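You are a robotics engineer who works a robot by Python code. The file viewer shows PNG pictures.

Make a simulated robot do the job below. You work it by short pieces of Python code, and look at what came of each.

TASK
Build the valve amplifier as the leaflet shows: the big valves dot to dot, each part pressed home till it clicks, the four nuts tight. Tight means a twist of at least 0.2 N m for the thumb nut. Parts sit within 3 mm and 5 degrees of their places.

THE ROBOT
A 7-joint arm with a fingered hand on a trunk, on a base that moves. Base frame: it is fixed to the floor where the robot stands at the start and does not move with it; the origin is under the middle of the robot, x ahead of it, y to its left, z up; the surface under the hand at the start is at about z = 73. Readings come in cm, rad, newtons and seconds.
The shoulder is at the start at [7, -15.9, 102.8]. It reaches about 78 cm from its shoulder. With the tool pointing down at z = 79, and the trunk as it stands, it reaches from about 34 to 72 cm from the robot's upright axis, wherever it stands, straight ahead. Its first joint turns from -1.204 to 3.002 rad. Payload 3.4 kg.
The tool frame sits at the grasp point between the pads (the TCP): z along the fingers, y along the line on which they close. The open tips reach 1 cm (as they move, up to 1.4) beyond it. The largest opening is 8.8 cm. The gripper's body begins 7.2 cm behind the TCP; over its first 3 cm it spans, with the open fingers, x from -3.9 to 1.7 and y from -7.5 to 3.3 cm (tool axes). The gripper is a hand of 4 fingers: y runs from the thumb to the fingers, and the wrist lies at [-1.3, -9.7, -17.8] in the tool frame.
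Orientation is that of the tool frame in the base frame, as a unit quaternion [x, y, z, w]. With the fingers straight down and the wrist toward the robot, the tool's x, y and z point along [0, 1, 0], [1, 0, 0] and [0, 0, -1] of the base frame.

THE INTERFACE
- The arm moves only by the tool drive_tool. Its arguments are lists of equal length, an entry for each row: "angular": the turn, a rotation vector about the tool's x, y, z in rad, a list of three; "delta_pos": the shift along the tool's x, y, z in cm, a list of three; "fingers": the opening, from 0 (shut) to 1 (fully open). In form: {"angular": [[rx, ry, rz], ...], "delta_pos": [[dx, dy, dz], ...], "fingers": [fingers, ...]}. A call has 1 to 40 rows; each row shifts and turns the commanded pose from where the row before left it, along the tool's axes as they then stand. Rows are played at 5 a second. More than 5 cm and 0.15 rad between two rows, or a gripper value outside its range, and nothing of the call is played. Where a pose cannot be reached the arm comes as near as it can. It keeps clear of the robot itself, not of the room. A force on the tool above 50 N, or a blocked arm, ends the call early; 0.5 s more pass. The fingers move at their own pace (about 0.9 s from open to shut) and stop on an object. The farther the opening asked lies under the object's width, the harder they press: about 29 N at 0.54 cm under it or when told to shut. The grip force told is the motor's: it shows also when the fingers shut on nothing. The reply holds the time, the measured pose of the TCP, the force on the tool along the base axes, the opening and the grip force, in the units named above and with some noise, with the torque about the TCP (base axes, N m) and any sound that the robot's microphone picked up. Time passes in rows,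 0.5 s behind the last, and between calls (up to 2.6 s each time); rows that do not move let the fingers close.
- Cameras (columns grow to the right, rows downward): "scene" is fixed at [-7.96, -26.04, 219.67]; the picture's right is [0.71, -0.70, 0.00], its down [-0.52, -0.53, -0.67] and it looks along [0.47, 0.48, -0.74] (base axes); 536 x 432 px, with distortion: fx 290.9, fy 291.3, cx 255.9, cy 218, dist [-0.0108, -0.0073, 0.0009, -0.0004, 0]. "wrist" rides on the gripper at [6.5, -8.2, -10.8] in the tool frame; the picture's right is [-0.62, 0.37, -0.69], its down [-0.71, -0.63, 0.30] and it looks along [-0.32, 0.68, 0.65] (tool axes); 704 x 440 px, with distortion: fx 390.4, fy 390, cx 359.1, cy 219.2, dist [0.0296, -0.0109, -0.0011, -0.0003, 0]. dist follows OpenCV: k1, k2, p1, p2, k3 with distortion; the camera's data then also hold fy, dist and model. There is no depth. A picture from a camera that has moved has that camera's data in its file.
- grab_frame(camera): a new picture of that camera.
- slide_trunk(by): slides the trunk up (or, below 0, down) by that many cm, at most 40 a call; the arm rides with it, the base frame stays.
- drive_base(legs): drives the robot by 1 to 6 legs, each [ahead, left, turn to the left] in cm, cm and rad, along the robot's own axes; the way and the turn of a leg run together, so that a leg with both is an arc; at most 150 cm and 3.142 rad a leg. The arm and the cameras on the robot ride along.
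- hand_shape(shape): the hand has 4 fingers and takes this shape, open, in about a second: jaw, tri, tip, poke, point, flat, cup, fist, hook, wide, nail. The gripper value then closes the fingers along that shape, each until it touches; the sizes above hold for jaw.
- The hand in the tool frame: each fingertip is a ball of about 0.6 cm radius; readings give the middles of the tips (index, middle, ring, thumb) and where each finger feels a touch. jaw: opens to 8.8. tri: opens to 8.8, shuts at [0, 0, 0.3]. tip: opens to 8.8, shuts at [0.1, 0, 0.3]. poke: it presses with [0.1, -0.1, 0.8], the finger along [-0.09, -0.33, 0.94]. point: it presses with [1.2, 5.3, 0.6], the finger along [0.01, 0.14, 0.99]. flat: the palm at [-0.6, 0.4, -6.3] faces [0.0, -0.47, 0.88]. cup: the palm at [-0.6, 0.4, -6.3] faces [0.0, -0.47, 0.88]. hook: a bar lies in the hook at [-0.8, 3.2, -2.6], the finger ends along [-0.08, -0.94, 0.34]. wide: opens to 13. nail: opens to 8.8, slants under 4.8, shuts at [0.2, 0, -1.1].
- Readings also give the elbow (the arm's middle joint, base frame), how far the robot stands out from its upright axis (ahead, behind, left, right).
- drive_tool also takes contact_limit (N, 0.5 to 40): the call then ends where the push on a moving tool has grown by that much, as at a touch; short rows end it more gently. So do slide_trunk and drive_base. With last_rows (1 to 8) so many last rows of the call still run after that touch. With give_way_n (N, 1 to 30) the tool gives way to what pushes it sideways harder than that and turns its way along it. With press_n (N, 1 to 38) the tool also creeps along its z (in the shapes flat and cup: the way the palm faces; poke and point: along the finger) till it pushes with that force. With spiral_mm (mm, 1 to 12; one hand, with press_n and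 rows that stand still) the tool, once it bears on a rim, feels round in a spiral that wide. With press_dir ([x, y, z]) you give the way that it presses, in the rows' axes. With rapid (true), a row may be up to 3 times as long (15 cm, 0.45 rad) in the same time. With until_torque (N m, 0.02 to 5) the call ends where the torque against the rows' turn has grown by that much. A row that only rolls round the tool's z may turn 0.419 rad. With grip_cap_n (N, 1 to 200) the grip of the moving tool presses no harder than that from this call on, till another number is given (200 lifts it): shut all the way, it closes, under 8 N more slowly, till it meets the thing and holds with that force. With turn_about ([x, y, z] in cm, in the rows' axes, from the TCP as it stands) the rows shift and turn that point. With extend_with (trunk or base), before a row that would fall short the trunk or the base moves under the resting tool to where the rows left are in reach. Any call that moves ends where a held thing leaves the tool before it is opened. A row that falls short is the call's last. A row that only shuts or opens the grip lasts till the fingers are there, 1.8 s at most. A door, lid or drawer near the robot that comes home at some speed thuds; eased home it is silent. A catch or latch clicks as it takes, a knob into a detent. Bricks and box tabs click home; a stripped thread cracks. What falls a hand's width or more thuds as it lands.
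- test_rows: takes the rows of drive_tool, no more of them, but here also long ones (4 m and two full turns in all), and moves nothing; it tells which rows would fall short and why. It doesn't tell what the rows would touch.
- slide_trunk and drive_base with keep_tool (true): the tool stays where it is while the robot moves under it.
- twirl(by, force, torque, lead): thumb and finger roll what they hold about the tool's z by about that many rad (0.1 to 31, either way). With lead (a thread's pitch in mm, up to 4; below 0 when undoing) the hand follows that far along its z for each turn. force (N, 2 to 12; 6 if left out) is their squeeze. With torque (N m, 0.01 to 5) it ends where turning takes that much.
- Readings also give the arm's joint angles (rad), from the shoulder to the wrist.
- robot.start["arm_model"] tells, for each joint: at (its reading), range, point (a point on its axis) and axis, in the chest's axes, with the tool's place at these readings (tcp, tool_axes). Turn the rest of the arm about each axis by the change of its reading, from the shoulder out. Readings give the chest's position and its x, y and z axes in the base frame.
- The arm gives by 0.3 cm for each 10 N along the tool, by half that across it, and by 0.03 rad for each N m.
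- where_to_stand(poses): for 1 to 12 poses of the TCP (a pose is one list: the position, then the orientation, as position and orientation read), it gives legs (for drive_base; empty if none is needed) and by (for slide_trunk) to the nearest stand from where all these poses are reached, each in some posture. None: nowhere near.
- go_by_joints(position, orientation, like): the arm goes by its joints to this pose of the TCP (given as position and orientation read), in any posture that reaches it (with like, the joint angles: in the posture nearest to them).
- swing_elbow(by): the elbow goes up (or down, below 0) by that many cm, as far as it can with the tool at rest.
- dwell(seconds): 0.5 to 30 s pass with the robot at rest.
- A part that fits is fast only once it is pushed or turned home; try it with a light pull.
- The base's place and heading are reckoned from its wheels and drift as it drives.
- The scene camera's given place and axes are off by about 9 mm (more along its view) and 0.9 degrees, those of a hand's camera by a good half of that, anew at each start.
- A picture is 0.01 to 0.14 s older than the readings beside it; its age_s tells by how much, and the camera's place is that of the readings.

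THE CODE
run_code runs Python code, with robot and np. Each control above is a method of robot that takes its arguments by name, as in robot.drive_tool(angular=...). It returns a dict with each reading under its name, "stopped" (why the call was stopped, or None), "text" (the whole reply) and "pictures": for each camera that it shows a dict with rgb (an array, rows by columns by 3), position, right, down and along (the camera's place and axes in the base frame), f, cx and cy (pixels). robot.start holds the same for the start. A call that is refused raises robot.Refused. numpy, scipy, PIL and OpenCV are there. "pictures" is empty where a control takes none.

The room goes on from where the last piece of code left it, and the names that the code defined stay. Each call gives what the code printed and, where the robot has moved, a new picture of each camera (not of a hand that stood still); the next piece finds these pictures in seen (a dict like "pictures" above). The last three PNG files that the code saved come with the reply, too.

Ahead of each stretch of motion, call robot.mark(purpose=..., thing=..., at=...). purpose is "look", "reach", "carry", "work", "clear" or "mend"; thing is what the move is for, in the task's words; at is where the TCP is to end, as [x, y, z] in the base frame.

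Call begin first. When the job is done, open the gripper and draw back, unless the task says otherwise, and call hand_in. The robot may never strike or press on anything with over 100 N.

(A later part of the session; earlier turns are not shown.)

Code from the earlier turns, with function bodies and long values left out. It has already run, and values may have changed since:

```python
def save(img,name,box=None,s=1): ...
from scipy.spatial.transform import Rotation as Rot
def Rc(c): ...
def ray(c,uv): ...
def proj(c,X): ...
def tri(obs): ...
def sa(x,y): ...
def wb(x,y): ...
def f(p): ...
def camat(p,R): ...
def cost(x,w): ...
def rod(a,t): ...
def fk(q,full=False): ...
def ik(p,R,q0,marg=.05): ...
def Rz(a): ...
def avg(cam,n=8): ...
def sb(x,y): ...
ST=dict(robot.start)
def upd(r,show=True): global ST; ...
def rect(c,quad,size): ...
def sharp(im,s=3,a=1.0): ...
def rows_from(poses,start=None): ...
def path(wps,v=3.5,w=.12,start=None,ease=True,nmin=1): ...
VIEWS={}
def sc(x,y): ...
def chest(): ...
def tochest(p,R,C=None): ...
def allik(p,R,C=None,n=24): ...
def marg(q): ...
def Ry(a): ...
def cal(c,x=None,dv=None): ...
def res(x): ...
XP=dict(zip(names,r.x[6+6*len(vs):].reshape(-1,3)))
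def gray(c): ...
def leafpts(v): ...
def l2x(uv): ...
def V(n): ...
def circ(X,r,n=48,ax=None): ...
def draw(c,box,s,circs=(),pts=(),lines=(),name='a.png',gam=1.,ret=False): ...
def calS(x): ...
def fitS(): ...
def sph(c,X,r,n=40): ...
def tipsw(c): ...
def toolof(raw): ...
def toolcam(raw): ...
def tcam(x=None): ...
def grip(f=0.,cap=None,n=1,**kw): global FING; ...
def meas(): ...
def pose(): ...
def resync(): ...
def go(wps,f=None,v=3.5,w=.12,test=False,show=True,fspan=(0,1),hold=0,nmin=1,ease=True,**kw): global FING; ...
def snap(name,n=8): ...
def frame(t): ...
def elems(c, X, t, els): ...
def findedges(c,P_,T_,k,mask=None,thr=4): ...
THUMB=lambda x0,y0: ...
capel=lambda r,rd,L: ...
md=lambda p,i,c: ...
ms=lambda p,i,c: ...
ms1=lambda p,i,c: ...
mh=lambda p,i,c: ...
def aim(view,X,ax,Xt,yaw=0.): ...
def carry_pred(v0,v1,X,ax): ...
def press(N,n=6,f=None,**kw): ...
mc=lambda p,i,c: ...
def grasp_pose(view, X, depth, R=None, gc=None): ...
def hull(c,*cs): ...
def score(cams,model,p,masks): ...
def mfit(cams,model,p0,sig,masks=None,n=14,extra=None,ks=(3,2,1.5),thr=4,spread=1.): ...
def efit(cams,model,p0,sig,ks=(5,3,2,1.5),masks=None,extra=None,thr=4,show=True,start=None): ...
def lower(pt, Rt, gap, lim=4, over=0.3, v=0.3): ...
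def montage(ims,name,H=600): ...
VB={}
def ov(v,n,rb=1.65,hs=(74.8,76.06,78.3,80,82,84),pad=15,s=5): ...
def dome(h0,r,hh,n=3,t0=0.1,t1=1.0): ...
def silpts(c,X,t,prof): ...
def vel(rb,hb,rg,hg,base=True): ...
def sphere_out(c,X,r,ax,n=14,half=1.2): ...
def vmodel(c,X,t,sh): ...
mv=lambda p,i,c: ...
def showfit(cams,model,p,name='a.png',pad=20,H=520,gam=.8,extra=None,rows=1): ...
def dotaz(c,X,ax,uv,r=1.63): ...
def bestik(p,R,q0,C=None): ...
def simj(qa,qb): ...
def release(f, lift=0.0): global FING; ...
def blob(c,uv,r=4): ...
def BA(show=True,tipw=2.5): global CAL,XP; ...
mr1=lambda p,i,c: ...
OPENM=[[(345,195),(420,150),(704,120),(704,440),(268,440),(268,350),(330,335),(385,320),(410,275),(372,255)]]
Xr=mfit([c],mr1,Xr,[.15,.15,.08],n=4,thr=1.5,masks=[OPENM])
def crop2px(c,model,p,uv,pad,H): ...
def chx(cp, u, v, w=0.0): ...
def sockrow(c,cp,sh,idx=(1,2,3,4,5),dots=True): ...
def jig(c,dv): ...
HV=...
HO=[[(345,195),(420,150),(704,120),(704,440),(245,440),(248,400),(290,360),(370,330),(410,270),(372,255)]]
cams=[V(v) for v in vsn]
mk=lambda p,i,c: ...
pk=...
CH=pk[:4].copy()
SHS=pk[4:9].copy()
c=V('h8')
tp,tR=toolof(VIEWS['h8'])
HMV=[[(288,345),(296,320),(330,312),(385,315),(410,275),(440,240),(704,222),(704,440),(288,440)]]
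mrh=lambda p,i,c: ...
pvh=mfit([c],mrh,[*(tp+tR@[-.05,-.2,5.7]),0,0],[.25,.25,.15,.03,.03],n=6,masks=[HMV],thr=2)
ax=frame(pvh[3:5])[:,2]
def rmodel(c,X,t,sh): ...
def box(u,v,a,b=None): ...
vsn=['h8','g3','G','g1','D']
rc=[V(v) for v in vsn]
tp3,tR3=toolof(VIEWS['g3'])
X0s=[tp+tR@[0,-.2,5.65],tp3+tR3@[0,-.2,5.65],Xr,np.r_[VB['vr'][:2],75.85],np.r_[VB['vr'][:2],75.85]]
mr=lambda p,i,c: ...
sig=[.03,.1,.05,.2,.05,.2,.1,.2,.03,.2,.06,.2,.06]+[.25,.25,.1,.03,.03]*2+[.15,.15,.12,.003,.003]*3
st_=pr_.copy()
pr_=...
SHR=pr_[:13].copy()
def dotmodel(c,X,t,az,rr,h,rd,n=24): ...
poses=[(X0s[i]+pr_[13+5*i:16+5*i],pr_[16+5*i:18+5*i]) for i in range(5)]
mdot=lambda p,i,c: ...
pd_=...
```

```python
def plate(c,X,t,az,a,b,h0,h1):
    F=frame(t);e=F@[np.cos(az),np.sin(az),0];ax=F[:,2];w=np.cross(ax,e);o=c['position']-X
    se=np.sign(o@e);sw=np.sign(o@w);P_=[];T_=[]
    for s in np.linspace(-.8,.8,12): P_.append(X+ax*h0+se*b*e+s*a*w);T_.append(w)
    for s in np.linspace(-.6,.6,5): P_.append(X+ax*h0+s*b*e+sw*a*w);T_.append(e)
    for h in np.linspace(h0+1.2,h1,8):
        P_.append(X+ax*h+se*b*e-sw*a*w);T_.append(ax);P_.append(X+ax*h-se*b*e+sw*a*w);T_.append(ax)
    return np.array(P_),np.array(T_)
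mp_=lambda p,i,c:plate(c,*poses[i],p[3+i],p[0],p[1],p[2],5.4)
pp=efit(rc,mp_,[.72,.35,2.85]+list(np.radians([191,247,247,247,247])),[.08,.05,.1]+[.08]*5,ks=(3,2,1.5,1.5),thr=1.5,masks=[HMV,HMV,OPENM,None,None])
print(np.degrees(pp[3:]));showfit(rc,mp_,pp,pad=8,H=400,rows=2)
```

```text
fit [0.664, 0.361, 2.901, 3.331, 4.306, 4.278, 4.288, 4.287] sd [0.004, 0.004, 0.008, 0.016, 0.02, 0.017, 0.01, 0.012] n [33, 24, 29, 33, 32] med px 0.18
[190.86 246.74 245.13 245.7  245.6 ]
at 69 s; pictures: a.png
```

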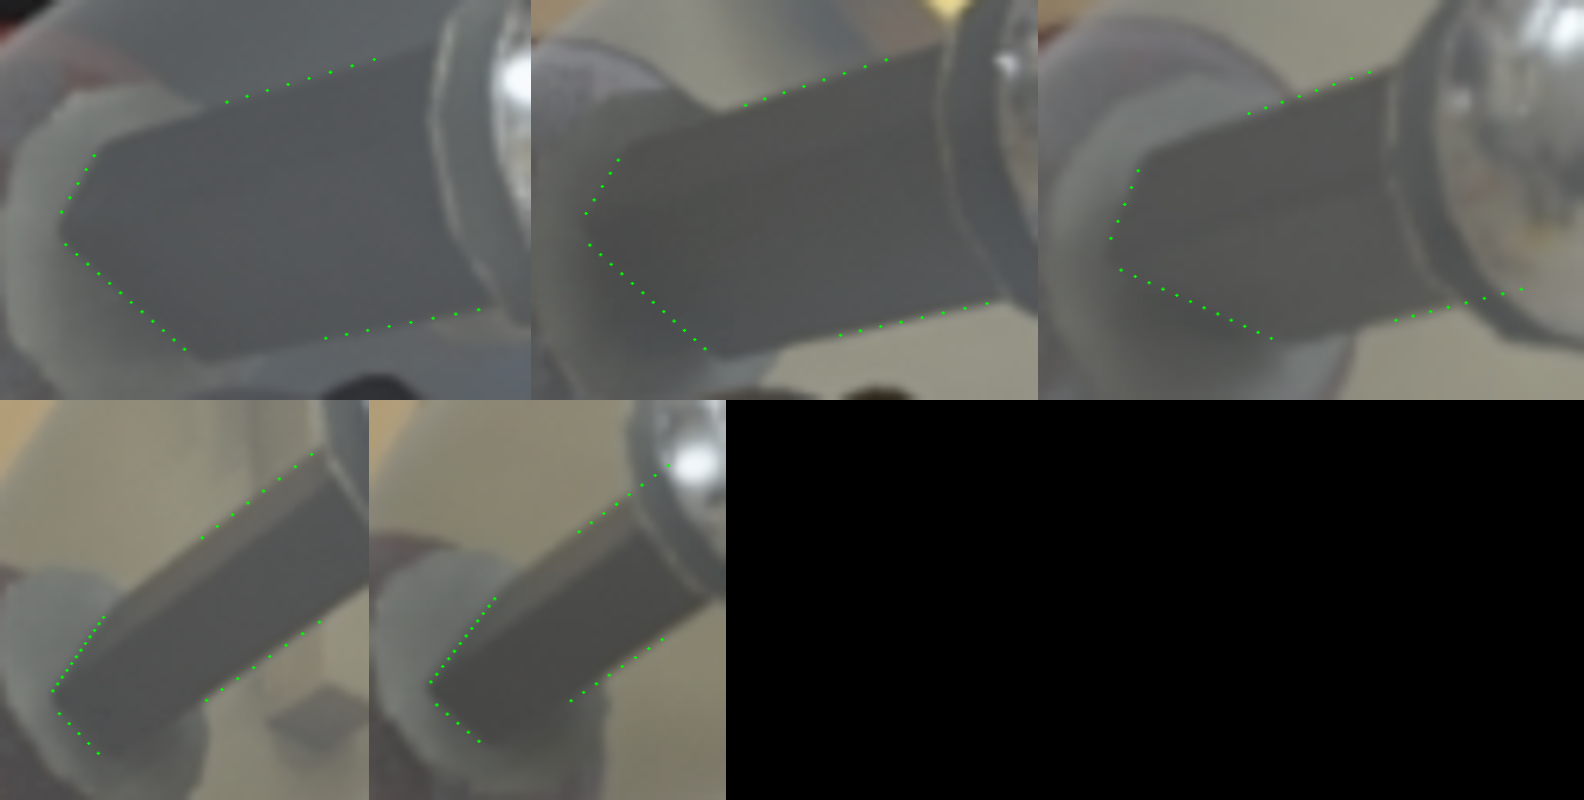

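```python
PLR=pp[:3].copy();DOT=pd_[:3].copy()
def chfit(view,masks,idx=(1,2,3,4,5),show=True):
    c=V(view);mk1=lambda p,i,c:sockrow(c,p,SHS,idx)
    return efit([c],mk1,CH,[.15,.15,.15,.004],masks=[masks],ks=(6,4,3,2,1.5),show=show)
cp=chfit('h8',HV);so=chx(cp,0,0)
X,ax=poses[0][0],frame(poses[0][1])[:,2];AZ=np.radians(191.0)
pt,Rt=aim('h8',X,ax,so+[0,0,2.2],yaw=cp[3]+np.pi-AZ)
go([(pt,Rt)],v=.8,w=.05,nmin=3);snap('h9')
def recheck(v0,v1,X,ax,AZ,model,pl,mask,sock,cmask):
    c=V(v1);X1,a=carry_pred(v0,v1,X,ax);M=toolof(VIEWS[v1])[1]@toolof(VIEWS[v0])[1].T;e=M@[np.cos(AZ),np.sin(AZ),0];az=np.arctan2(e[1],e[0])%(2*np.pi)
    p=efit([c],model,[*X1,*(a[:2]/a[2])],[.04,.04,.04,.006,.006],ks=(2,1.5),masks=[mask],thr=2)
    pa=efit([c],lambda q,i,c:plate(c,p[:3],p[3:5],q[0],*pl,5.2),[az],[.02],ks=(2,1.5),thr=1.5,masks=[mask],show=False)[0]
    cp=chfit(v1,cmask);so=chx(cp,0,(3-sock)*SHS[0]);a=frame(p[3:5])[:,2]
    print('tip',p[:3]-1.3*a,'socket',so,'az pred/fit/target',np.degrees([az,pa,cp[3]+np.pi]))
    draw(c,(130,190,440,400),4.5,[model(p,0,c)[0],sockrow(c,cp,SHS)[0],plate(c,p[:3],p[3:5],pa,*pl,5.2)[0]])
    return p[:3],a,(az+pa)/2,so,cp
X2,ax2,AZ2,so2,cp2=recheck('h8','h9',X,ax,AZ,mrh,PLR,HMV+[box(256,336,12,9)],3,HV)
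```

```text
fit [59.744, 39.764, 81.935, 0.087] sd [0.004, 0.003, 0.009, 0.0] n [154] med px 0.11
clock=70.2 position=[59.9, 39.81, 89.75] contact_force=[-0.8, -0.4, -0.4] wrist_torque=[0.0, -0.01, 0.0] width=2.87 grasp_force=14.7 | stopped: None
   > touch: [[0.62, 1.69, 0.39], [-0.7, 1.71, 0.38], -, [-0.07, -2.07, 0.32]]
   > joints allow a turn about the tool's z of: [2.094, -4.189]
   err [ 0.15 -0.01  0.05] [ 0.1  -0.09 -0.03] q [2.297, 0.403, 1.094, 2.169, -1.752, -1.173, 1.765]
fit [59.601, 39.821, 84.113, 0.002, -0.0] sd [0.009, 0.008, 0.018, 0.002, 0.001] n [83] med px 0.25
fit [59.606, 39.709, 81.934, 0.085] sd [0.004, 0.003, 0.008, 0.0] n [147] med px 0.13
tip [59.6  39.82 82.81] socket [59.61 39.71 81.93] az pred/fit/target [184.76 184.74 184.84]
at 70 s; pictures: scene, wrist, a.png
```

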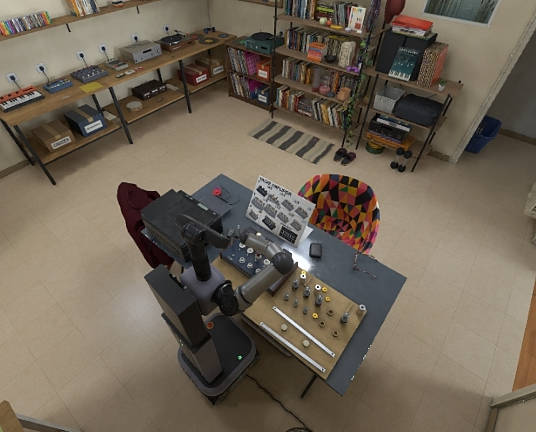

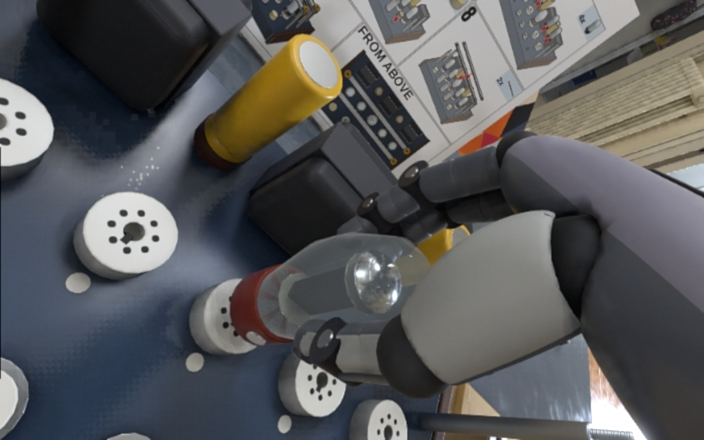

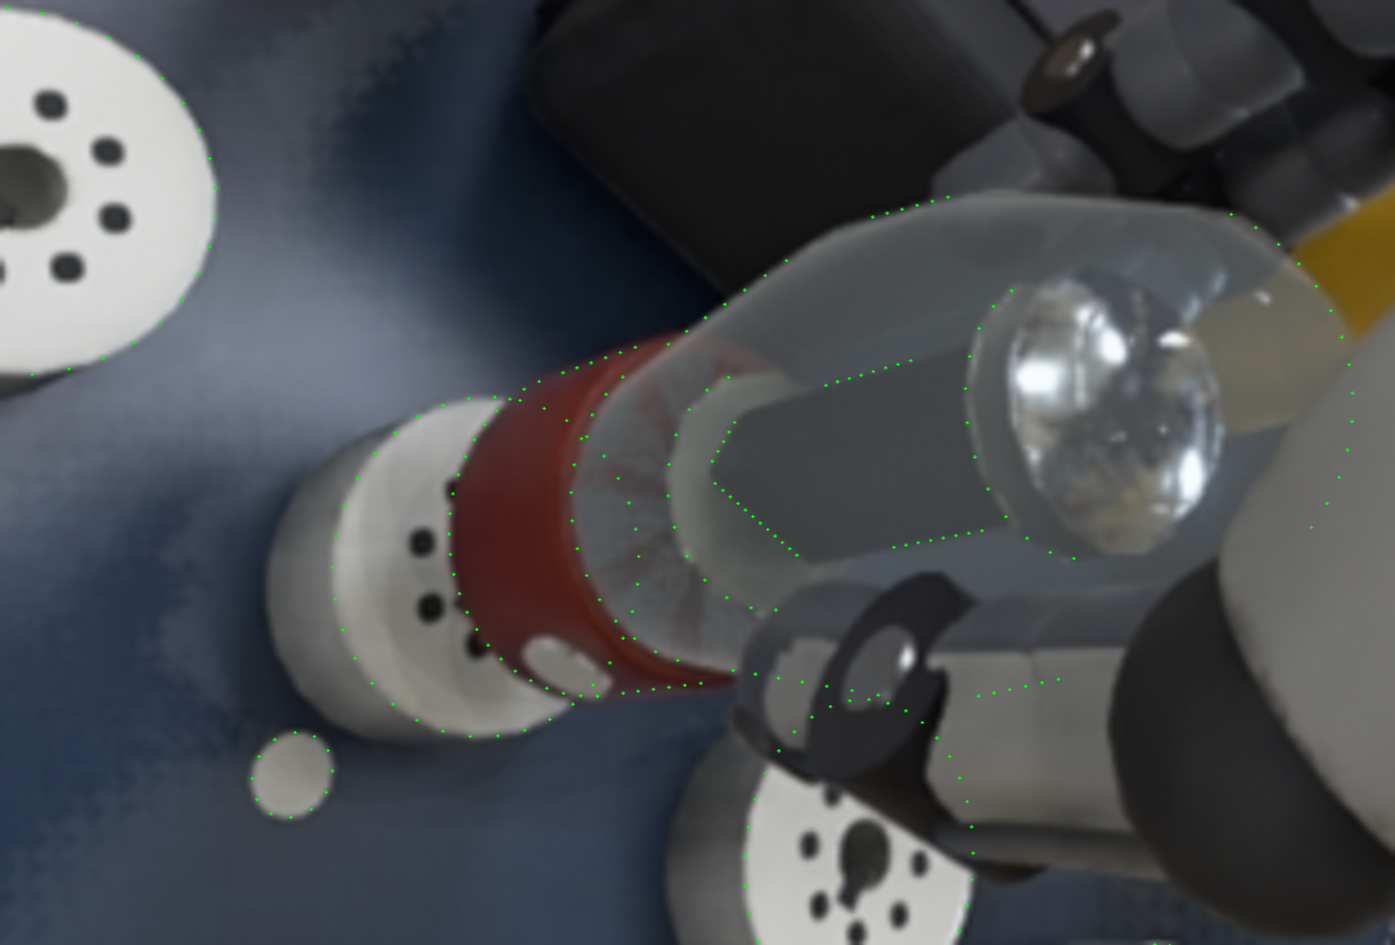

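```python
pt,Rt=aim('h9',X2,ax2,so2+[0,0,1.9],yaw=cp2[3]+np.pi-AZ2)
robot.mark(purpose='work',thing='red-based big valve',at=(pt-[0,0,1.9]).tolist())
rem=lower(pt,Rt,1.9)
if rem<.65: press(17,7)
snap('h10');save(VIEWS['h10']['rgb'],'a.png',(170,200,430,380),5)
```

```text
clock=72.6 position=[59.61, 39.71, 87.72] contact_force=[1.8, 0.9, -1.0] wrist_torque=[0.01, -0.04, -0.01] width=2.86 grasp_force=19.5 | stopped: stopped in row 9: the force on the tool changed by as much as was asked; the commanded pose now lies on the row's line, as far along as the tool got
   > touch: [[0.6, 1.73, 0.42], [-0.62, 1.65, 0.36], -, [-0.03, -2.14, 0.31]]
   > joints allow a turn about the tool's z of: [2.094, -4.189]
   > heard: snap
   > stopped in row 9: the force on the tool changed by as much as was asked; the commanded pose now lies on the row's line, as far along as the tool got
   err [-0.14 -0.    0.5 ] [ 0.03 -0.24  0.04] q [2.258, 0.391, 1.066, 2.192, -1.827, -1.164, 1.826]
   (resynced)
   left to seat 0.15
clock=74.1 position=[59.82, 39.7, 87.62] contact_force=[3.3, -0.7, 16.8] wrist_torque=[-0.05, -0.01, -0.01] width=2.87 grasp_force=21.9 | stopped: None
   > mean force: [4.1, -0.86, 13.35]
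   > touch: [[0.76, 1.71, 0.3], [-0.61, 1.72, 0.34], -, [-0.14, -2.16, 0.26]]
   > joints allow a turn about the tool's z of: [2.094, -4.189]
at 74 s; pictures: scene, wrist, a.png
```

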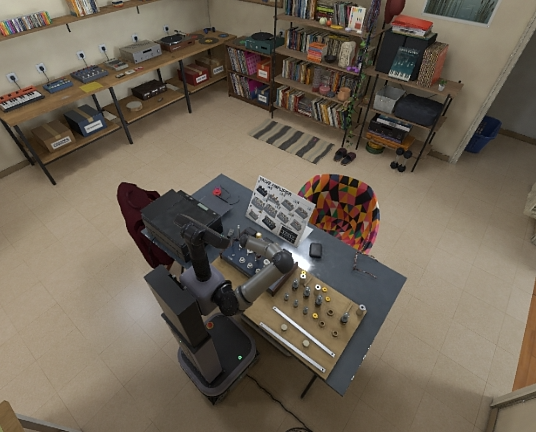

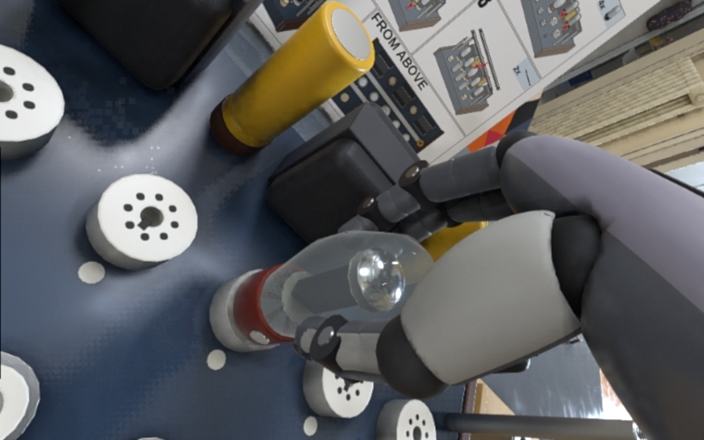

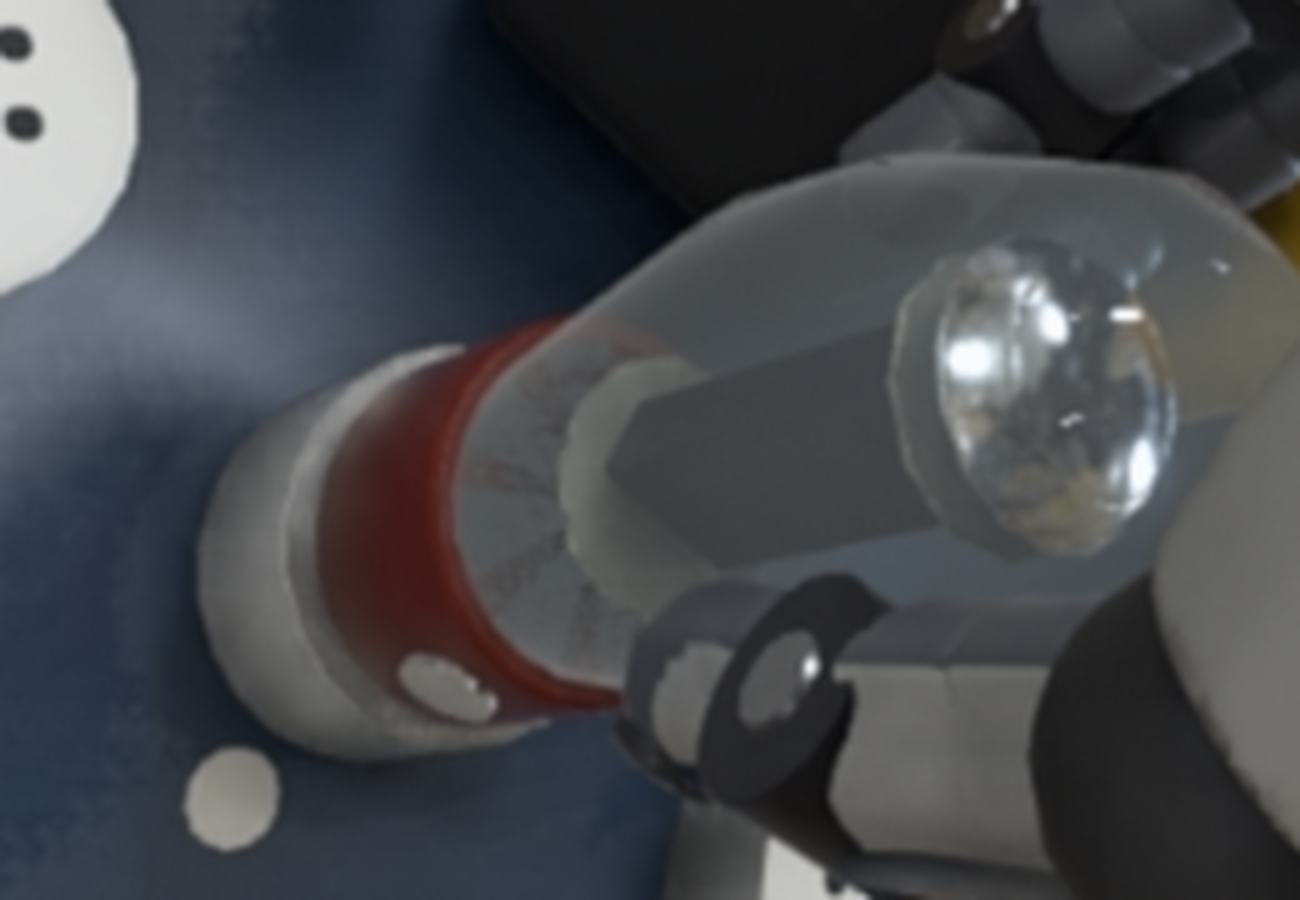

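```python
c=V('h10');X,a=carry_pred('h9','h10',X2,ax2)
p=efit([c],mrh,[*X,*(a[:2]/a[2])],[.1,.1,.1,.02,.02],ks=(3,2,1.5),masks=[HMV+[box(258,337,12,9)]],thr=2);cp=chfit('h10',HV)
print('seat error',p[:3]-chx(cp,0,0),'tilt deg',p[3:5]*57.3,np.degrees(efit([c],lambda q,i,c:plate(c,p[:3],p[3:5],q[0],*PLR,5.2),[AZ2],[.05],ks=(2,1.5),thr=1.5,masks=[HMV],show=False)))
def vmodel(c,X,t,sh):
    rb,hb,rg,hd,hm,rm,hgt,rgt=sh
    P_,T_=elems(c,X,t,[('c',0,rb,(-1.35,1.35),24),('s',.3,rb,hb-.3,rb,6),('c',hb,rg,(-1.1,1.1),14),('s',hb+1.1,rg,6.4,rg,12),('c',hm,rm,(-1.4,1.4),12),('c',hgt,rgt,(-1.3,1.3),12)])
    ax=frame(t)[:,2];a,b=sphere_out(c,X+ax*hd,rg,ax,half=1.1);return np.r_[P_,a],np.r_[T_,b]
items=[('D','v3'),('G','v3'),('g3','v3'),('g2','v5'),('E','v5'),('C','v2'),('B','v1'),('F','v2')]
cams=[V(v) for v,n in items]
mv=lambda p,i,c:vmodel(c,np.r_[VB[items[i][1]][:2],75.85]+p[8+3*i:11+3*i],(0,0),p[:8])
pv=efit(cams,mv,[1.603,1.89,1.452,6.89,2.75,1.1,6.3,1.15]+[0]*24,[.005,.01,.01,.05,.15,.08,.3,.1]+[.12]*24,ks=(4,3,2,1.5,1.5),thr=1.5)
showfit(cams,mv,pv,pad=8,rows=2,H=450)
```

```text
fit [59.532, 39.708, 82.105, -0.01, 0.007] sd [0.011, 0.009, 0.027, 0.003, 0.002] n [84] med px 0.22
fit [59.524, 39.703, 81.944, 0.088] sd [0.004, 0.003, 0.007, 0.0] n [125] med px 0.13
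seat error [0.01 0.   0.16] tilt deg [-0.57  0.41] [185.07]
fit [1.595, 1.889, 1.454, 6.92, 2.62, 1.165, 6.573, 1.163, 0.116, -0.094, 0.041, 0.2, -0.024, 0.053, 0.153, -0.067, 0.045, 0.012, -0.136, 0.129, 0.007, -0.139, -0.047, 0.135, -0.085, -0.058, -0.082, 0.062, -0.022, 0.175, -0.115, -0.011] sd [0.002, 0.006, 0.002, 0.01, 0.014, 0.006, 0.015, 0.007, 0.016, 0.004, 0.029, 0.014, 0.015, 0.03, 0.012, 0.017, 0.021, 0.013, 0.013, 0.021, 0.015, 0.015, 0.03, 0.021, 0.011, 0.046, 0.024, 0.021, 0.054, 0.016, 0.025, 0.047] n [107, 111, 109, 110, 112, 106, 106, 109] med px 0.32
at 74 s; pictures: none, as the robot has not moved
```

View /workdir/runs/start0/a.png

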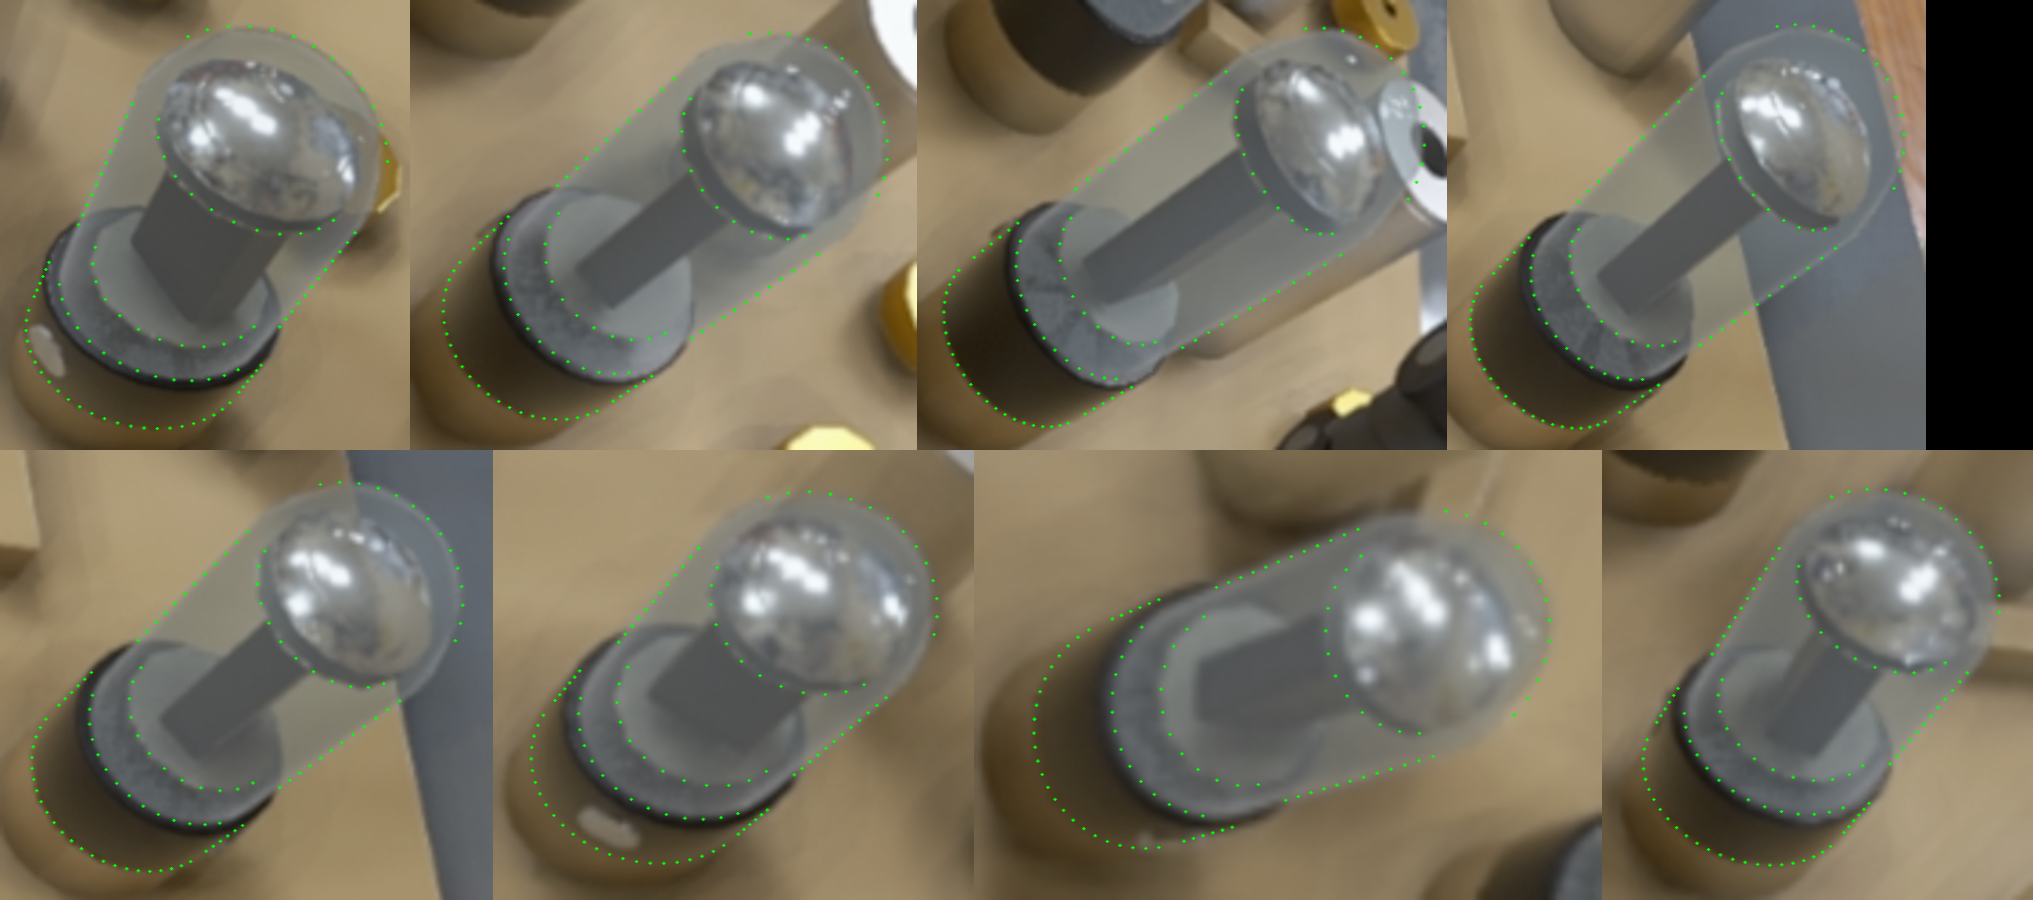

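```python
SHV=pv[:8].copy();PX=[np.r_[VB[items[i][1]][:2],75.85]+pv[8+3*i:11+3*i] for i in range(8)]
nm=['v1','v2','v3','v5']
mp_=lambda p,i,c:plate(c,PX[i],(0,0),p[3+nm.index(items[i][1])],p[0],p[1],p[2],4.6)
pp=efit(cams,mp_,[.72,.38,2.72]+list(np.radians([203,158,134,218])),[.08,.05,.1]+[.1]*4,ks=(3,2,1.5,1.5),thr=1.5)
PLV=pp[:3].copy();VAZ=dict(zip(nm,pp[3:]));print(np.degrees(pp[3:]));showfit(cams,mp_,pp,'b.png',pad=8,H=300,rows=2)
for n in nm: VB[n]=np.r_[np.mean([PX[i][:2] for i in range(8) if items[i][1]==n],0),75.85]
print(VB)
mv1=lambda p,i,c:vmodel(c,p[:3],(0,0),SHV)
mvh=lambda p,i,c:vmodel(c,p[:3],p[3:5],SHV)
def to_valve(n,via):
    yaw=VAZ[n]-np.pi;X=VB[n]
    p,R=pose();y0=np.arctan2(R[1,1],R[0,1])
    wp=[(p+[0,0,4.5],R)]+[(q,Ry(y0+(yaw-y0)*(i+1)/(len(via)+1))) for i,q in enumerate(via)]+[((X[0],X[1],86.3),Ry(yaw))]
    assert go(wp,test=True)
    robot.mark(purpose='reach',thing='big valve',at=[X[0],X[1],81.6])
    go(wp,f=.6,v=3.8,fspan=(.3,.7));snap('H'+n);c=V('H'+n)
    Xv=mfit([c],mv1,X,[.15,.15,.1],n=4,thr=1.5,masks=[OPENM])
    az=efit([c],lambda q,i,c:plate(c,Xv,(0,0),q[0],*PLV,4.8),[VAZ[n]],[.06],ks=(2,1.5),thr=1.5,show=False)[0];print('az',np.degrees(az))
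    showfit([c],mv1,Xv,pad=25,H=600,extra=[plate(c,Xv,(0,0),az,*PLV,4.8)[0],dotmodel(c,Xv,(0,0),az,*DOT)[0]])
    return Xv,az
robot.mark(purpose='clear',thing='red-based big valve',at=[59.7,39.7,93])
release(.68,lift=.9)
Xv,az=to_valve('v1',[(60.5,33,97.5),(61.5,19,97.5),(62,14.3,92)])
```

```text
fit [0.739, 0.404, 2.715, 3.568, 2.806, 2.351, 3.846] sd [0.004, 0.003, 0.008, 0.02, 0.011, 0.006, 0.006] n [31, 33, 33, 33, 33, 33, 32, 31] med px 0.26
[204.44 160.76 134.7  220.34]
{'v1': array([61.9 , 14.02, 75.85]), 'v2': array([62.52,  6.61, 75.85]), 'v3': array([63.22, -0.7 , 75.85]), 'vr': array([63.77, -8.01, 82.84]), 'v5': array([ 64.51, -15.51,  75.85])}
clock=75.7 position=[59.61, 39.68, 87.81] contact_force=[-0.2, -0.4, 0.0] wrist_torque=[0.01, 0.02, -0.03] width=5.99 grasp_force=0.1 | stopped: None
   > joints allow a turn about the tool's z of: [2.094, -4.189]
13 rows: every row is in reach
clock=78.7 position=[62.01, 14.17, 86.2] contact_force=[0.3, -0.5, 0.3] wrist_torque=[0.02, 0.01, 0.0] width=5.26 grasp_force=0.1 | stopped: None
   > joints allow a turn about the tool's z of: [2.618, -3.316]
   err [ 0.11  0.15 -0.1 ] [ 0.1  -0.06  0.21] q [2.367, 1.506, 0.806, 2.194, -1.698, -0.946, 0.307]
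scores [4.82 4.82 4.82 4.82]
fit [61.816, 14.113, 75.843] sd [0.012, 0.005, 0.022] n [107] med px 0.35
az 205.118349780094
at 79 s; pictures: scene, wrist, b.png, a.png
```

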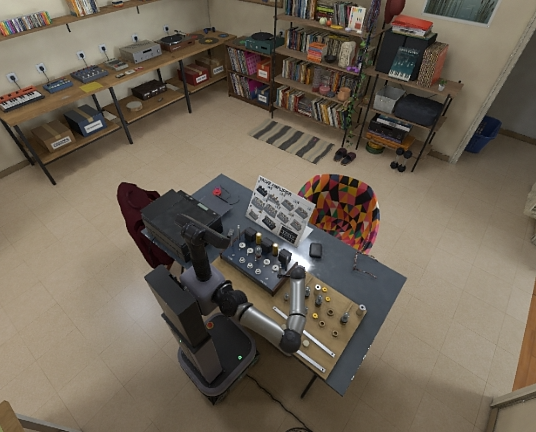

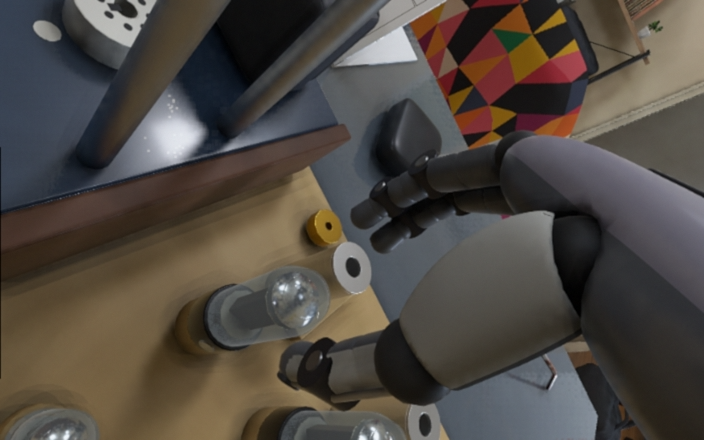

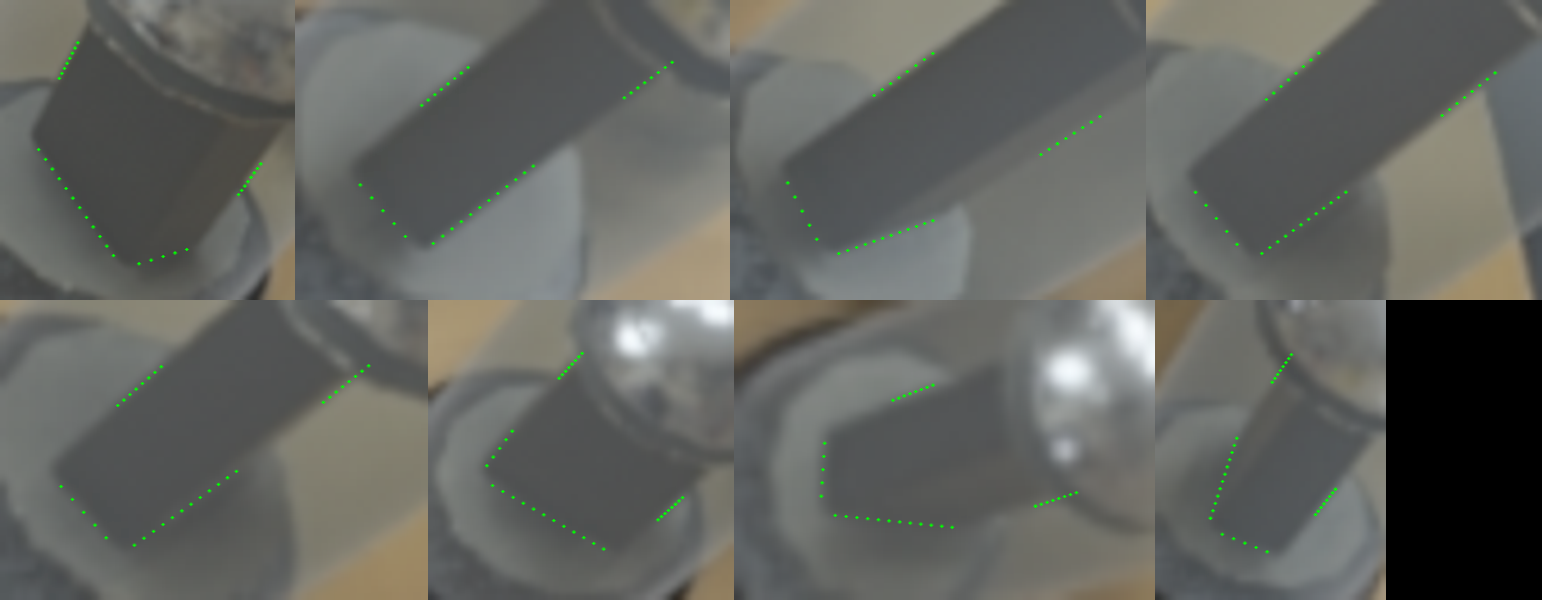

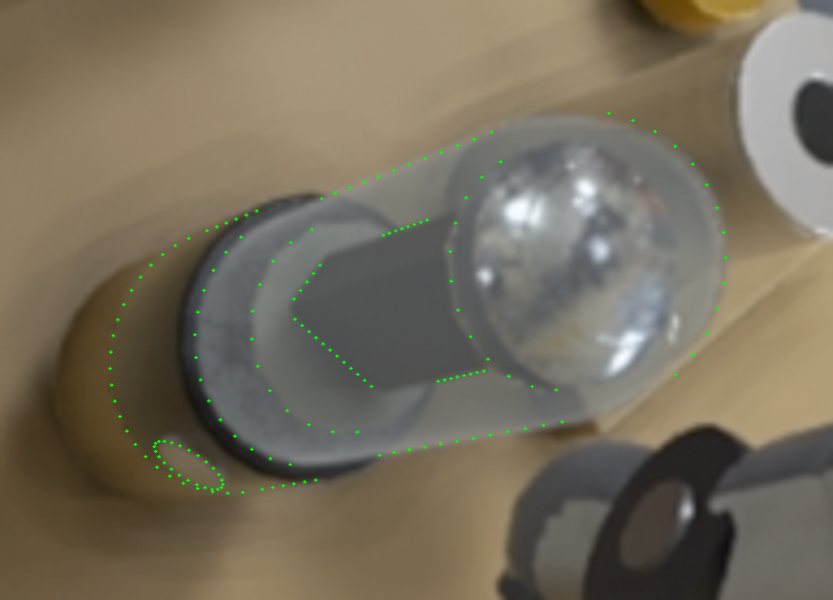

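```python
HMB=[[(296,335),(304,310),(335,300),(385,305),(410,275),(440,240),(704,222),(704,440),(296,440)]]
HVB=[[(228,290),(240,272),(280,258),(330,228),(360,190),(500,130),(704,130),(704,440),(400,390),(330,378),(296,345),(245,345),(228,322)]]
def sockmask(view,occupied):
    c=V(view);out=[]
    for k in occupied:
        b=chx(CH,0,(3-k)*SHS[0]);out.append(hull(c,circ(b+[0,0,.3],1.72),circ(b+[0,0,6],2.2 if k==3 else 1.7),circ(b+[0,0,8.8],1.6)))
    return out
OCC=[3]
def take_valve(n,Xv,az,k,via):
    pt,Rt=grasp_pose('H'+n,Xv+[0,0,5.75],0,gc=np.array([-.05,-.12]))
    go([(pt+[0,0,3.4],Rt),(pt,Rt)],v=1.8,w=.1);r=grip(0,22)
    assert 1.4<r['width']<3.2
    p,R=pose();y0=np.arctan2(R[1,1],R[0,1]);y1=y0+CH[3]+np.pi-az;S=chx(CH,0,(3-k)*SHS[0])
    wp=[(p+[0,0,2.5],R),(p+[0,0,12],R)]+[(q,Ry(y0+(y1-y0)*(i+1)/len(via))) for i,q in enumerate(via)]+[((S[0],S[1],96),Ry(y1)),((S[0],S[1],91.2),Ry(y1))]
    assert go(wp,test=True)
    robot.mark(purpose='carry',thing='big valve',at=[S[0],S[1],87.7])
    go(wp,v=3.6);snap('P'+n);return meas_valve('P'+n,k)
def meas_valve(v,k):
    c=V(v);tp,tR=toolof(VIEWS[v]);mask=HMB+[box(256,333,12,8)]
    p=mfit([c],mvh,[*(tp+tR@[-.05,-.15,5.65]),0,0],[.25,.25,.15,.03,.03],n=6,masks=[mask],thr=2);ax=frame(p[3:5])[:,2]
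    a1=efit([c],lambda q,i,c:plate(c,p[:3],p[3:5],q[0],*PLV,5.),[CH[3]+np.pi],[.1],ks=(3,2,1.5),thr=1.5,masks=[HMB],show=False)[0]
    a2=efit([c],lambda q,i,c:dotmodel(c,p[:3],p[3:5],q[0],*DOT),[a1],[.1],ks=(2,1.5),thr=2,show=False)[0]
    cp=chfit(v,HVB+sockmask(v,OCC));so=chx(cp,0,(3-k)*SHS[0]);AZ=.65*a1+.35*a2
    print('base in tool',tR.T@(p[:3]-tp),'base',p[:3],'socket',so,'az plate/dot/target',np.degrees([a1,a2,cp[3]+np.pi]))
    draw(c,(130,190,440,400),4.5,[mvh(p,0,c)[0],sockrow(c,cp,SHS)[0],plate(c,p[:3],p[3:5],a1,*PLV,5.)[0],dotmodel(c,p[:3],p[3:5],a2,*DOT)[0]])
    return p[:3],ax,AZ,so,cp
M1=take_valve('v1',Xv,az,5,[(61.7,16,102),(61,24.5,102.5)])
```

```text
clock=80.0 position=[61.92, 14.17, 81.58] contact_force=[-0.6, -0.1, 0.5] wrist_torque=[-0.01, -0.01, 0.03] width=5.26 grasp_force=0.1 | stopped: None
   > joints allow a turn about the tool's z of: [4.363, -3.316]
   err [-0.02  0.12 -0.23] [0.22 0.13 0.21] q [2.285, 1.494, 0.728, 2.187, -1.813, -0.817, 0.347]
clock=81.9 position=[61.91, 14.16, 81.55] contact_force=[-0.2, -0.4, 0.5] wrist_torque=[0.01, 0.04, 0.02] width=2.12 grasp_force=21.6 | stopped: None
   > mean force: [-0.15, 0.03, -0.08]
   > touch: [[0.56, 1.26, 0.32], [-0.54, 1.32, 0.31], -, [0.0, -1.51, 0.19]]
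   > joints allow a turn about the tool's z of: [4.363, -3.316]
   tips [[0.82, 1.51, 0.31], [-0.79, 1.56, 0.27], [-2.15, -0.57, -4.91], [-0.04, -1.81, 0.26]]
13 rows: every row is in reach
clock=85.2 position=[60.61, 27.6, 91.13] contact_force=[0.9, -0.3, -0.6] wrist_torque=[-0.02, 0.0, 0.01] width=1.97 grasp_force=22.2 | stopped: None
   > touch: [[0.62, 1.31, 0.26], [-0.6, 1.36, 0.27], -, [0.07, -1.59, 0.14]]
   > joints allow a turn about the tool's z of: [2.967, -4.014]
   err [-0.11  0.08 -0.07] [-0.1   0.4   0.44] q [2.393, 0.934, 0.955, 2.34, -1.822, -1.119, 1.363]
scores [6.33 6.32 6.32 6.32 6.32 6.28]
fit [60.525, 27.58, 85.592, -0.007, 0.009] sd [0.014, 0.011, 0.037, 0.004, 0.002] n [84] med px 0.33
fit [59.626, 39.673, 81.907, 0.087] sd [0.011, 0.003, 0.018, 0.001] n [91] med px 0.14
base in tool [-0.07 -0.06  5.53] base [60.52 27.58 85.59] socket [60.68 27.53 81.91] az plate/dot/target [188.63 188.81 184.98]
at 85 s; pictures: scene, wrist, a.png
```

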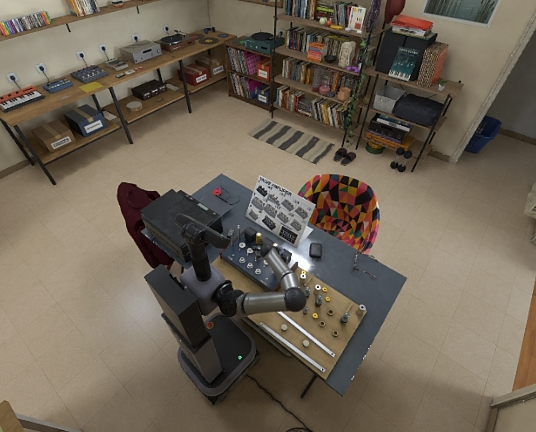

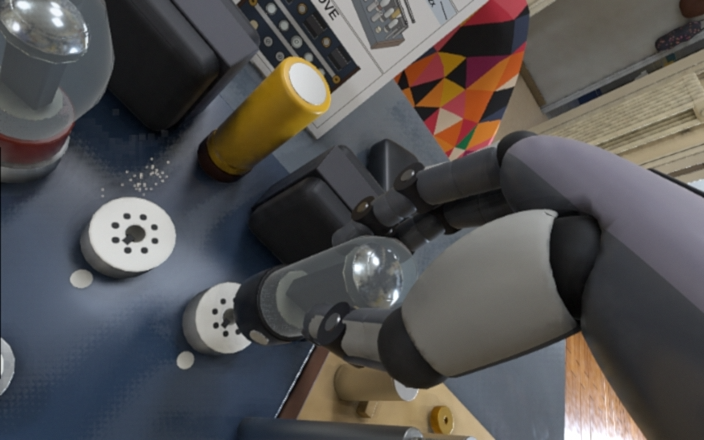

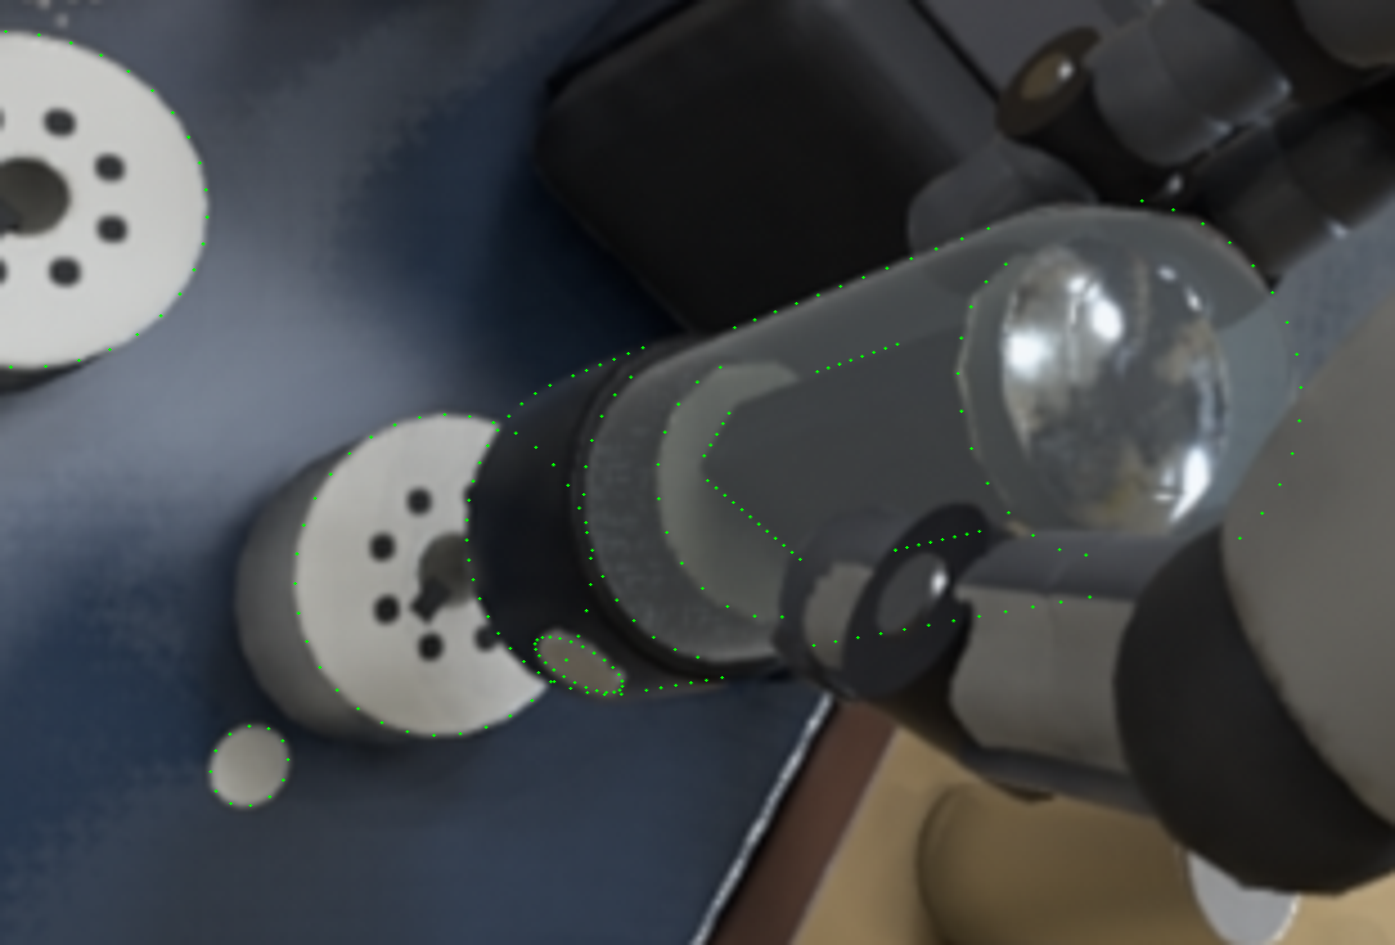

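```python
def heard(r): return [l for l in r['text'].split('\n') if l.startswith('heard')]
def seat_valve(n,k,M):
    X,ax,AZ,so,cp=M
    pt,Rt=aim('P'+n,X,ax,so+[0,0,2.2],yaw=cp[3]+np.pi-AZ)
    go([(pt,Rt)],v=.8,w=.05,nmin=3);snap('Q'+n)
    X2,ax2,AZ2,so2,cp2=recheck('P'+n,'Q'+n,X,ax,AZ,mvh,PLV,HMB+[box(256,333,12,8)],k,HVB+sockmask('Q'+n,OCC))
    assert np.linalg.norm((X2-so2)[:2])<.5
    pt,Rt=aim('Q'+n,X2,ax2,so2+[0,0,1.9],yaw=cp2[3]+np.pi-AZ2)
    robot.mark(purpose='work',thing='big valve',at=(pt-[0,0,1.9]).tolist())
    rem=lower(pt,Rt,1.9);h=heard(ST)
    if rem<.75: press(12 if h else 17,4 if h else 7);h+=heard(ST)
    v='R'+n;snap(v);c=V(v);X,a=carry_pred('Q'+n,v,X2,ax2)
    p=efit([c],mvh,[*X,*(a[:2]/a[2])],[.1,.1,.1,.02,.02],ks=(3,2,1.5),masks=[HMB+[box(258,333,12,9)]],thr=2);cp=chfit(v,HVB+sockmask(v,OCC))
    print(h,'seat error',p[:3]-chx(cp,0,(3-k)*SHS[0]),'tilt deg',p[3:5]*57.3,np.degrees(efit([c],lambda q,i,c:plate(c,p[:3],p[3:5],q[0],*PLV,5.),[AZ2],[.05],ks=(2,1.5),thr=1.5,masks=[HMB],show=False)))
    save(c['rgb'],'b.png',(170,200,430,380),4);return h
h=seat_valve('v1',5,M1)
```

```text
clock=86.4 position=[60.89, 27.47, 89.57] contact_force=[-0.5, 0.0, -1.2] wrist_torque=[-0.01, 0.01, -0.05] width=1.95 grasp_force=22.0 | stopped: None
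   > touch: [[0.63, 1.3, 0.31], [-0.6, 1.2, 0.32], -, [-0.07, -1.5, 0.13]]
   > joints allow a turn about the tool's z of: [2.967, -4.014]
   err [-0.03  0.05 -0.14] [-0.21 -0.05  0.02] q [2.34, 0.915, 0.951, 2.339, -1.887, -1.145, 1.468]
fit [60.81, 27.439, 83.916, -0.003, 0.013] sd [0.009, 0.008, 0.019, 0.002, 0.001] n [83] med px 0.33
fit [59.559, 39.734, 81.886, 0.088] sd [0.01, 0.003, 0.016, 0.001] n [86] med px 0.14
tip [60.81 27.42 82.62] socket [60.63 27.59 81.89] az pred/fit/target [184.7  184.24 185.06]
clock=88.9 position=[60.77, 27.56, 87.75] contact_force=[1.4, 1.2, 0.3] wrist_torque=[-0.05, -0.09, 0.01] width=1.92 grasp_force=21.7 | stopped: stopped in row 9: the force on the tool changed by as much as was asked; the commanded pose now lies on the row's line, as far along as the tool got
   > touch: [[0.61, 1.28, 0.33], [-0.56, 1.31, 0.34], -, [0.04, -1.5, 0.22]]
   > joints allow a turn about the tool's z of: [2.967, -4.014]
   > heard: snap
   > stopped in row 9: the force on the tool changed by as much as was asked; the commanded pose now lies on the row's line, as far along as the tool got
   err [0.01 0.06 0.36] [ 0.29 -0.11 -0.09] q [2.307, 0.923, 0.92, 2.361, -1.955, -1.108, 1.506]
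   (resynced)
   left to seat 0.21
clock=89.9 position=[60.6, 27.61, 87.65] contact_force=[0.7, 0.3, 12.9] wrist_torque=[-0.02, -0.06, -0.01] width=1.96 grasp_force=21.6 | stopped: None
   > mean force: [0.7, 0.51, 7.76]
   > touch: [[0.62, 1.21, 0.32], [-0.58, 1.32, 0.4], -, [0.0, -1.57, 0.22]]
   > joints allow a turn about the tool's z of: [2.967, -4.014]
fit [60.702, 27.584, 82.288, -0.009, 0.009] sd [0.012, 0.01, 0.031, 0.003, 0.002] n [82] med px 0.26
fit [59.681, 39.707, 82.063, 0.087] sd [0.011, 0.003, 0.016, 0.001] n [74] med px 0.16
['heard: snap'] seat error [-0.03  0.02  0.23] tilt deg [-0.5   0.51] [183.53]
at 90 s; pictures: scene, wrist, a.png, b.png
```

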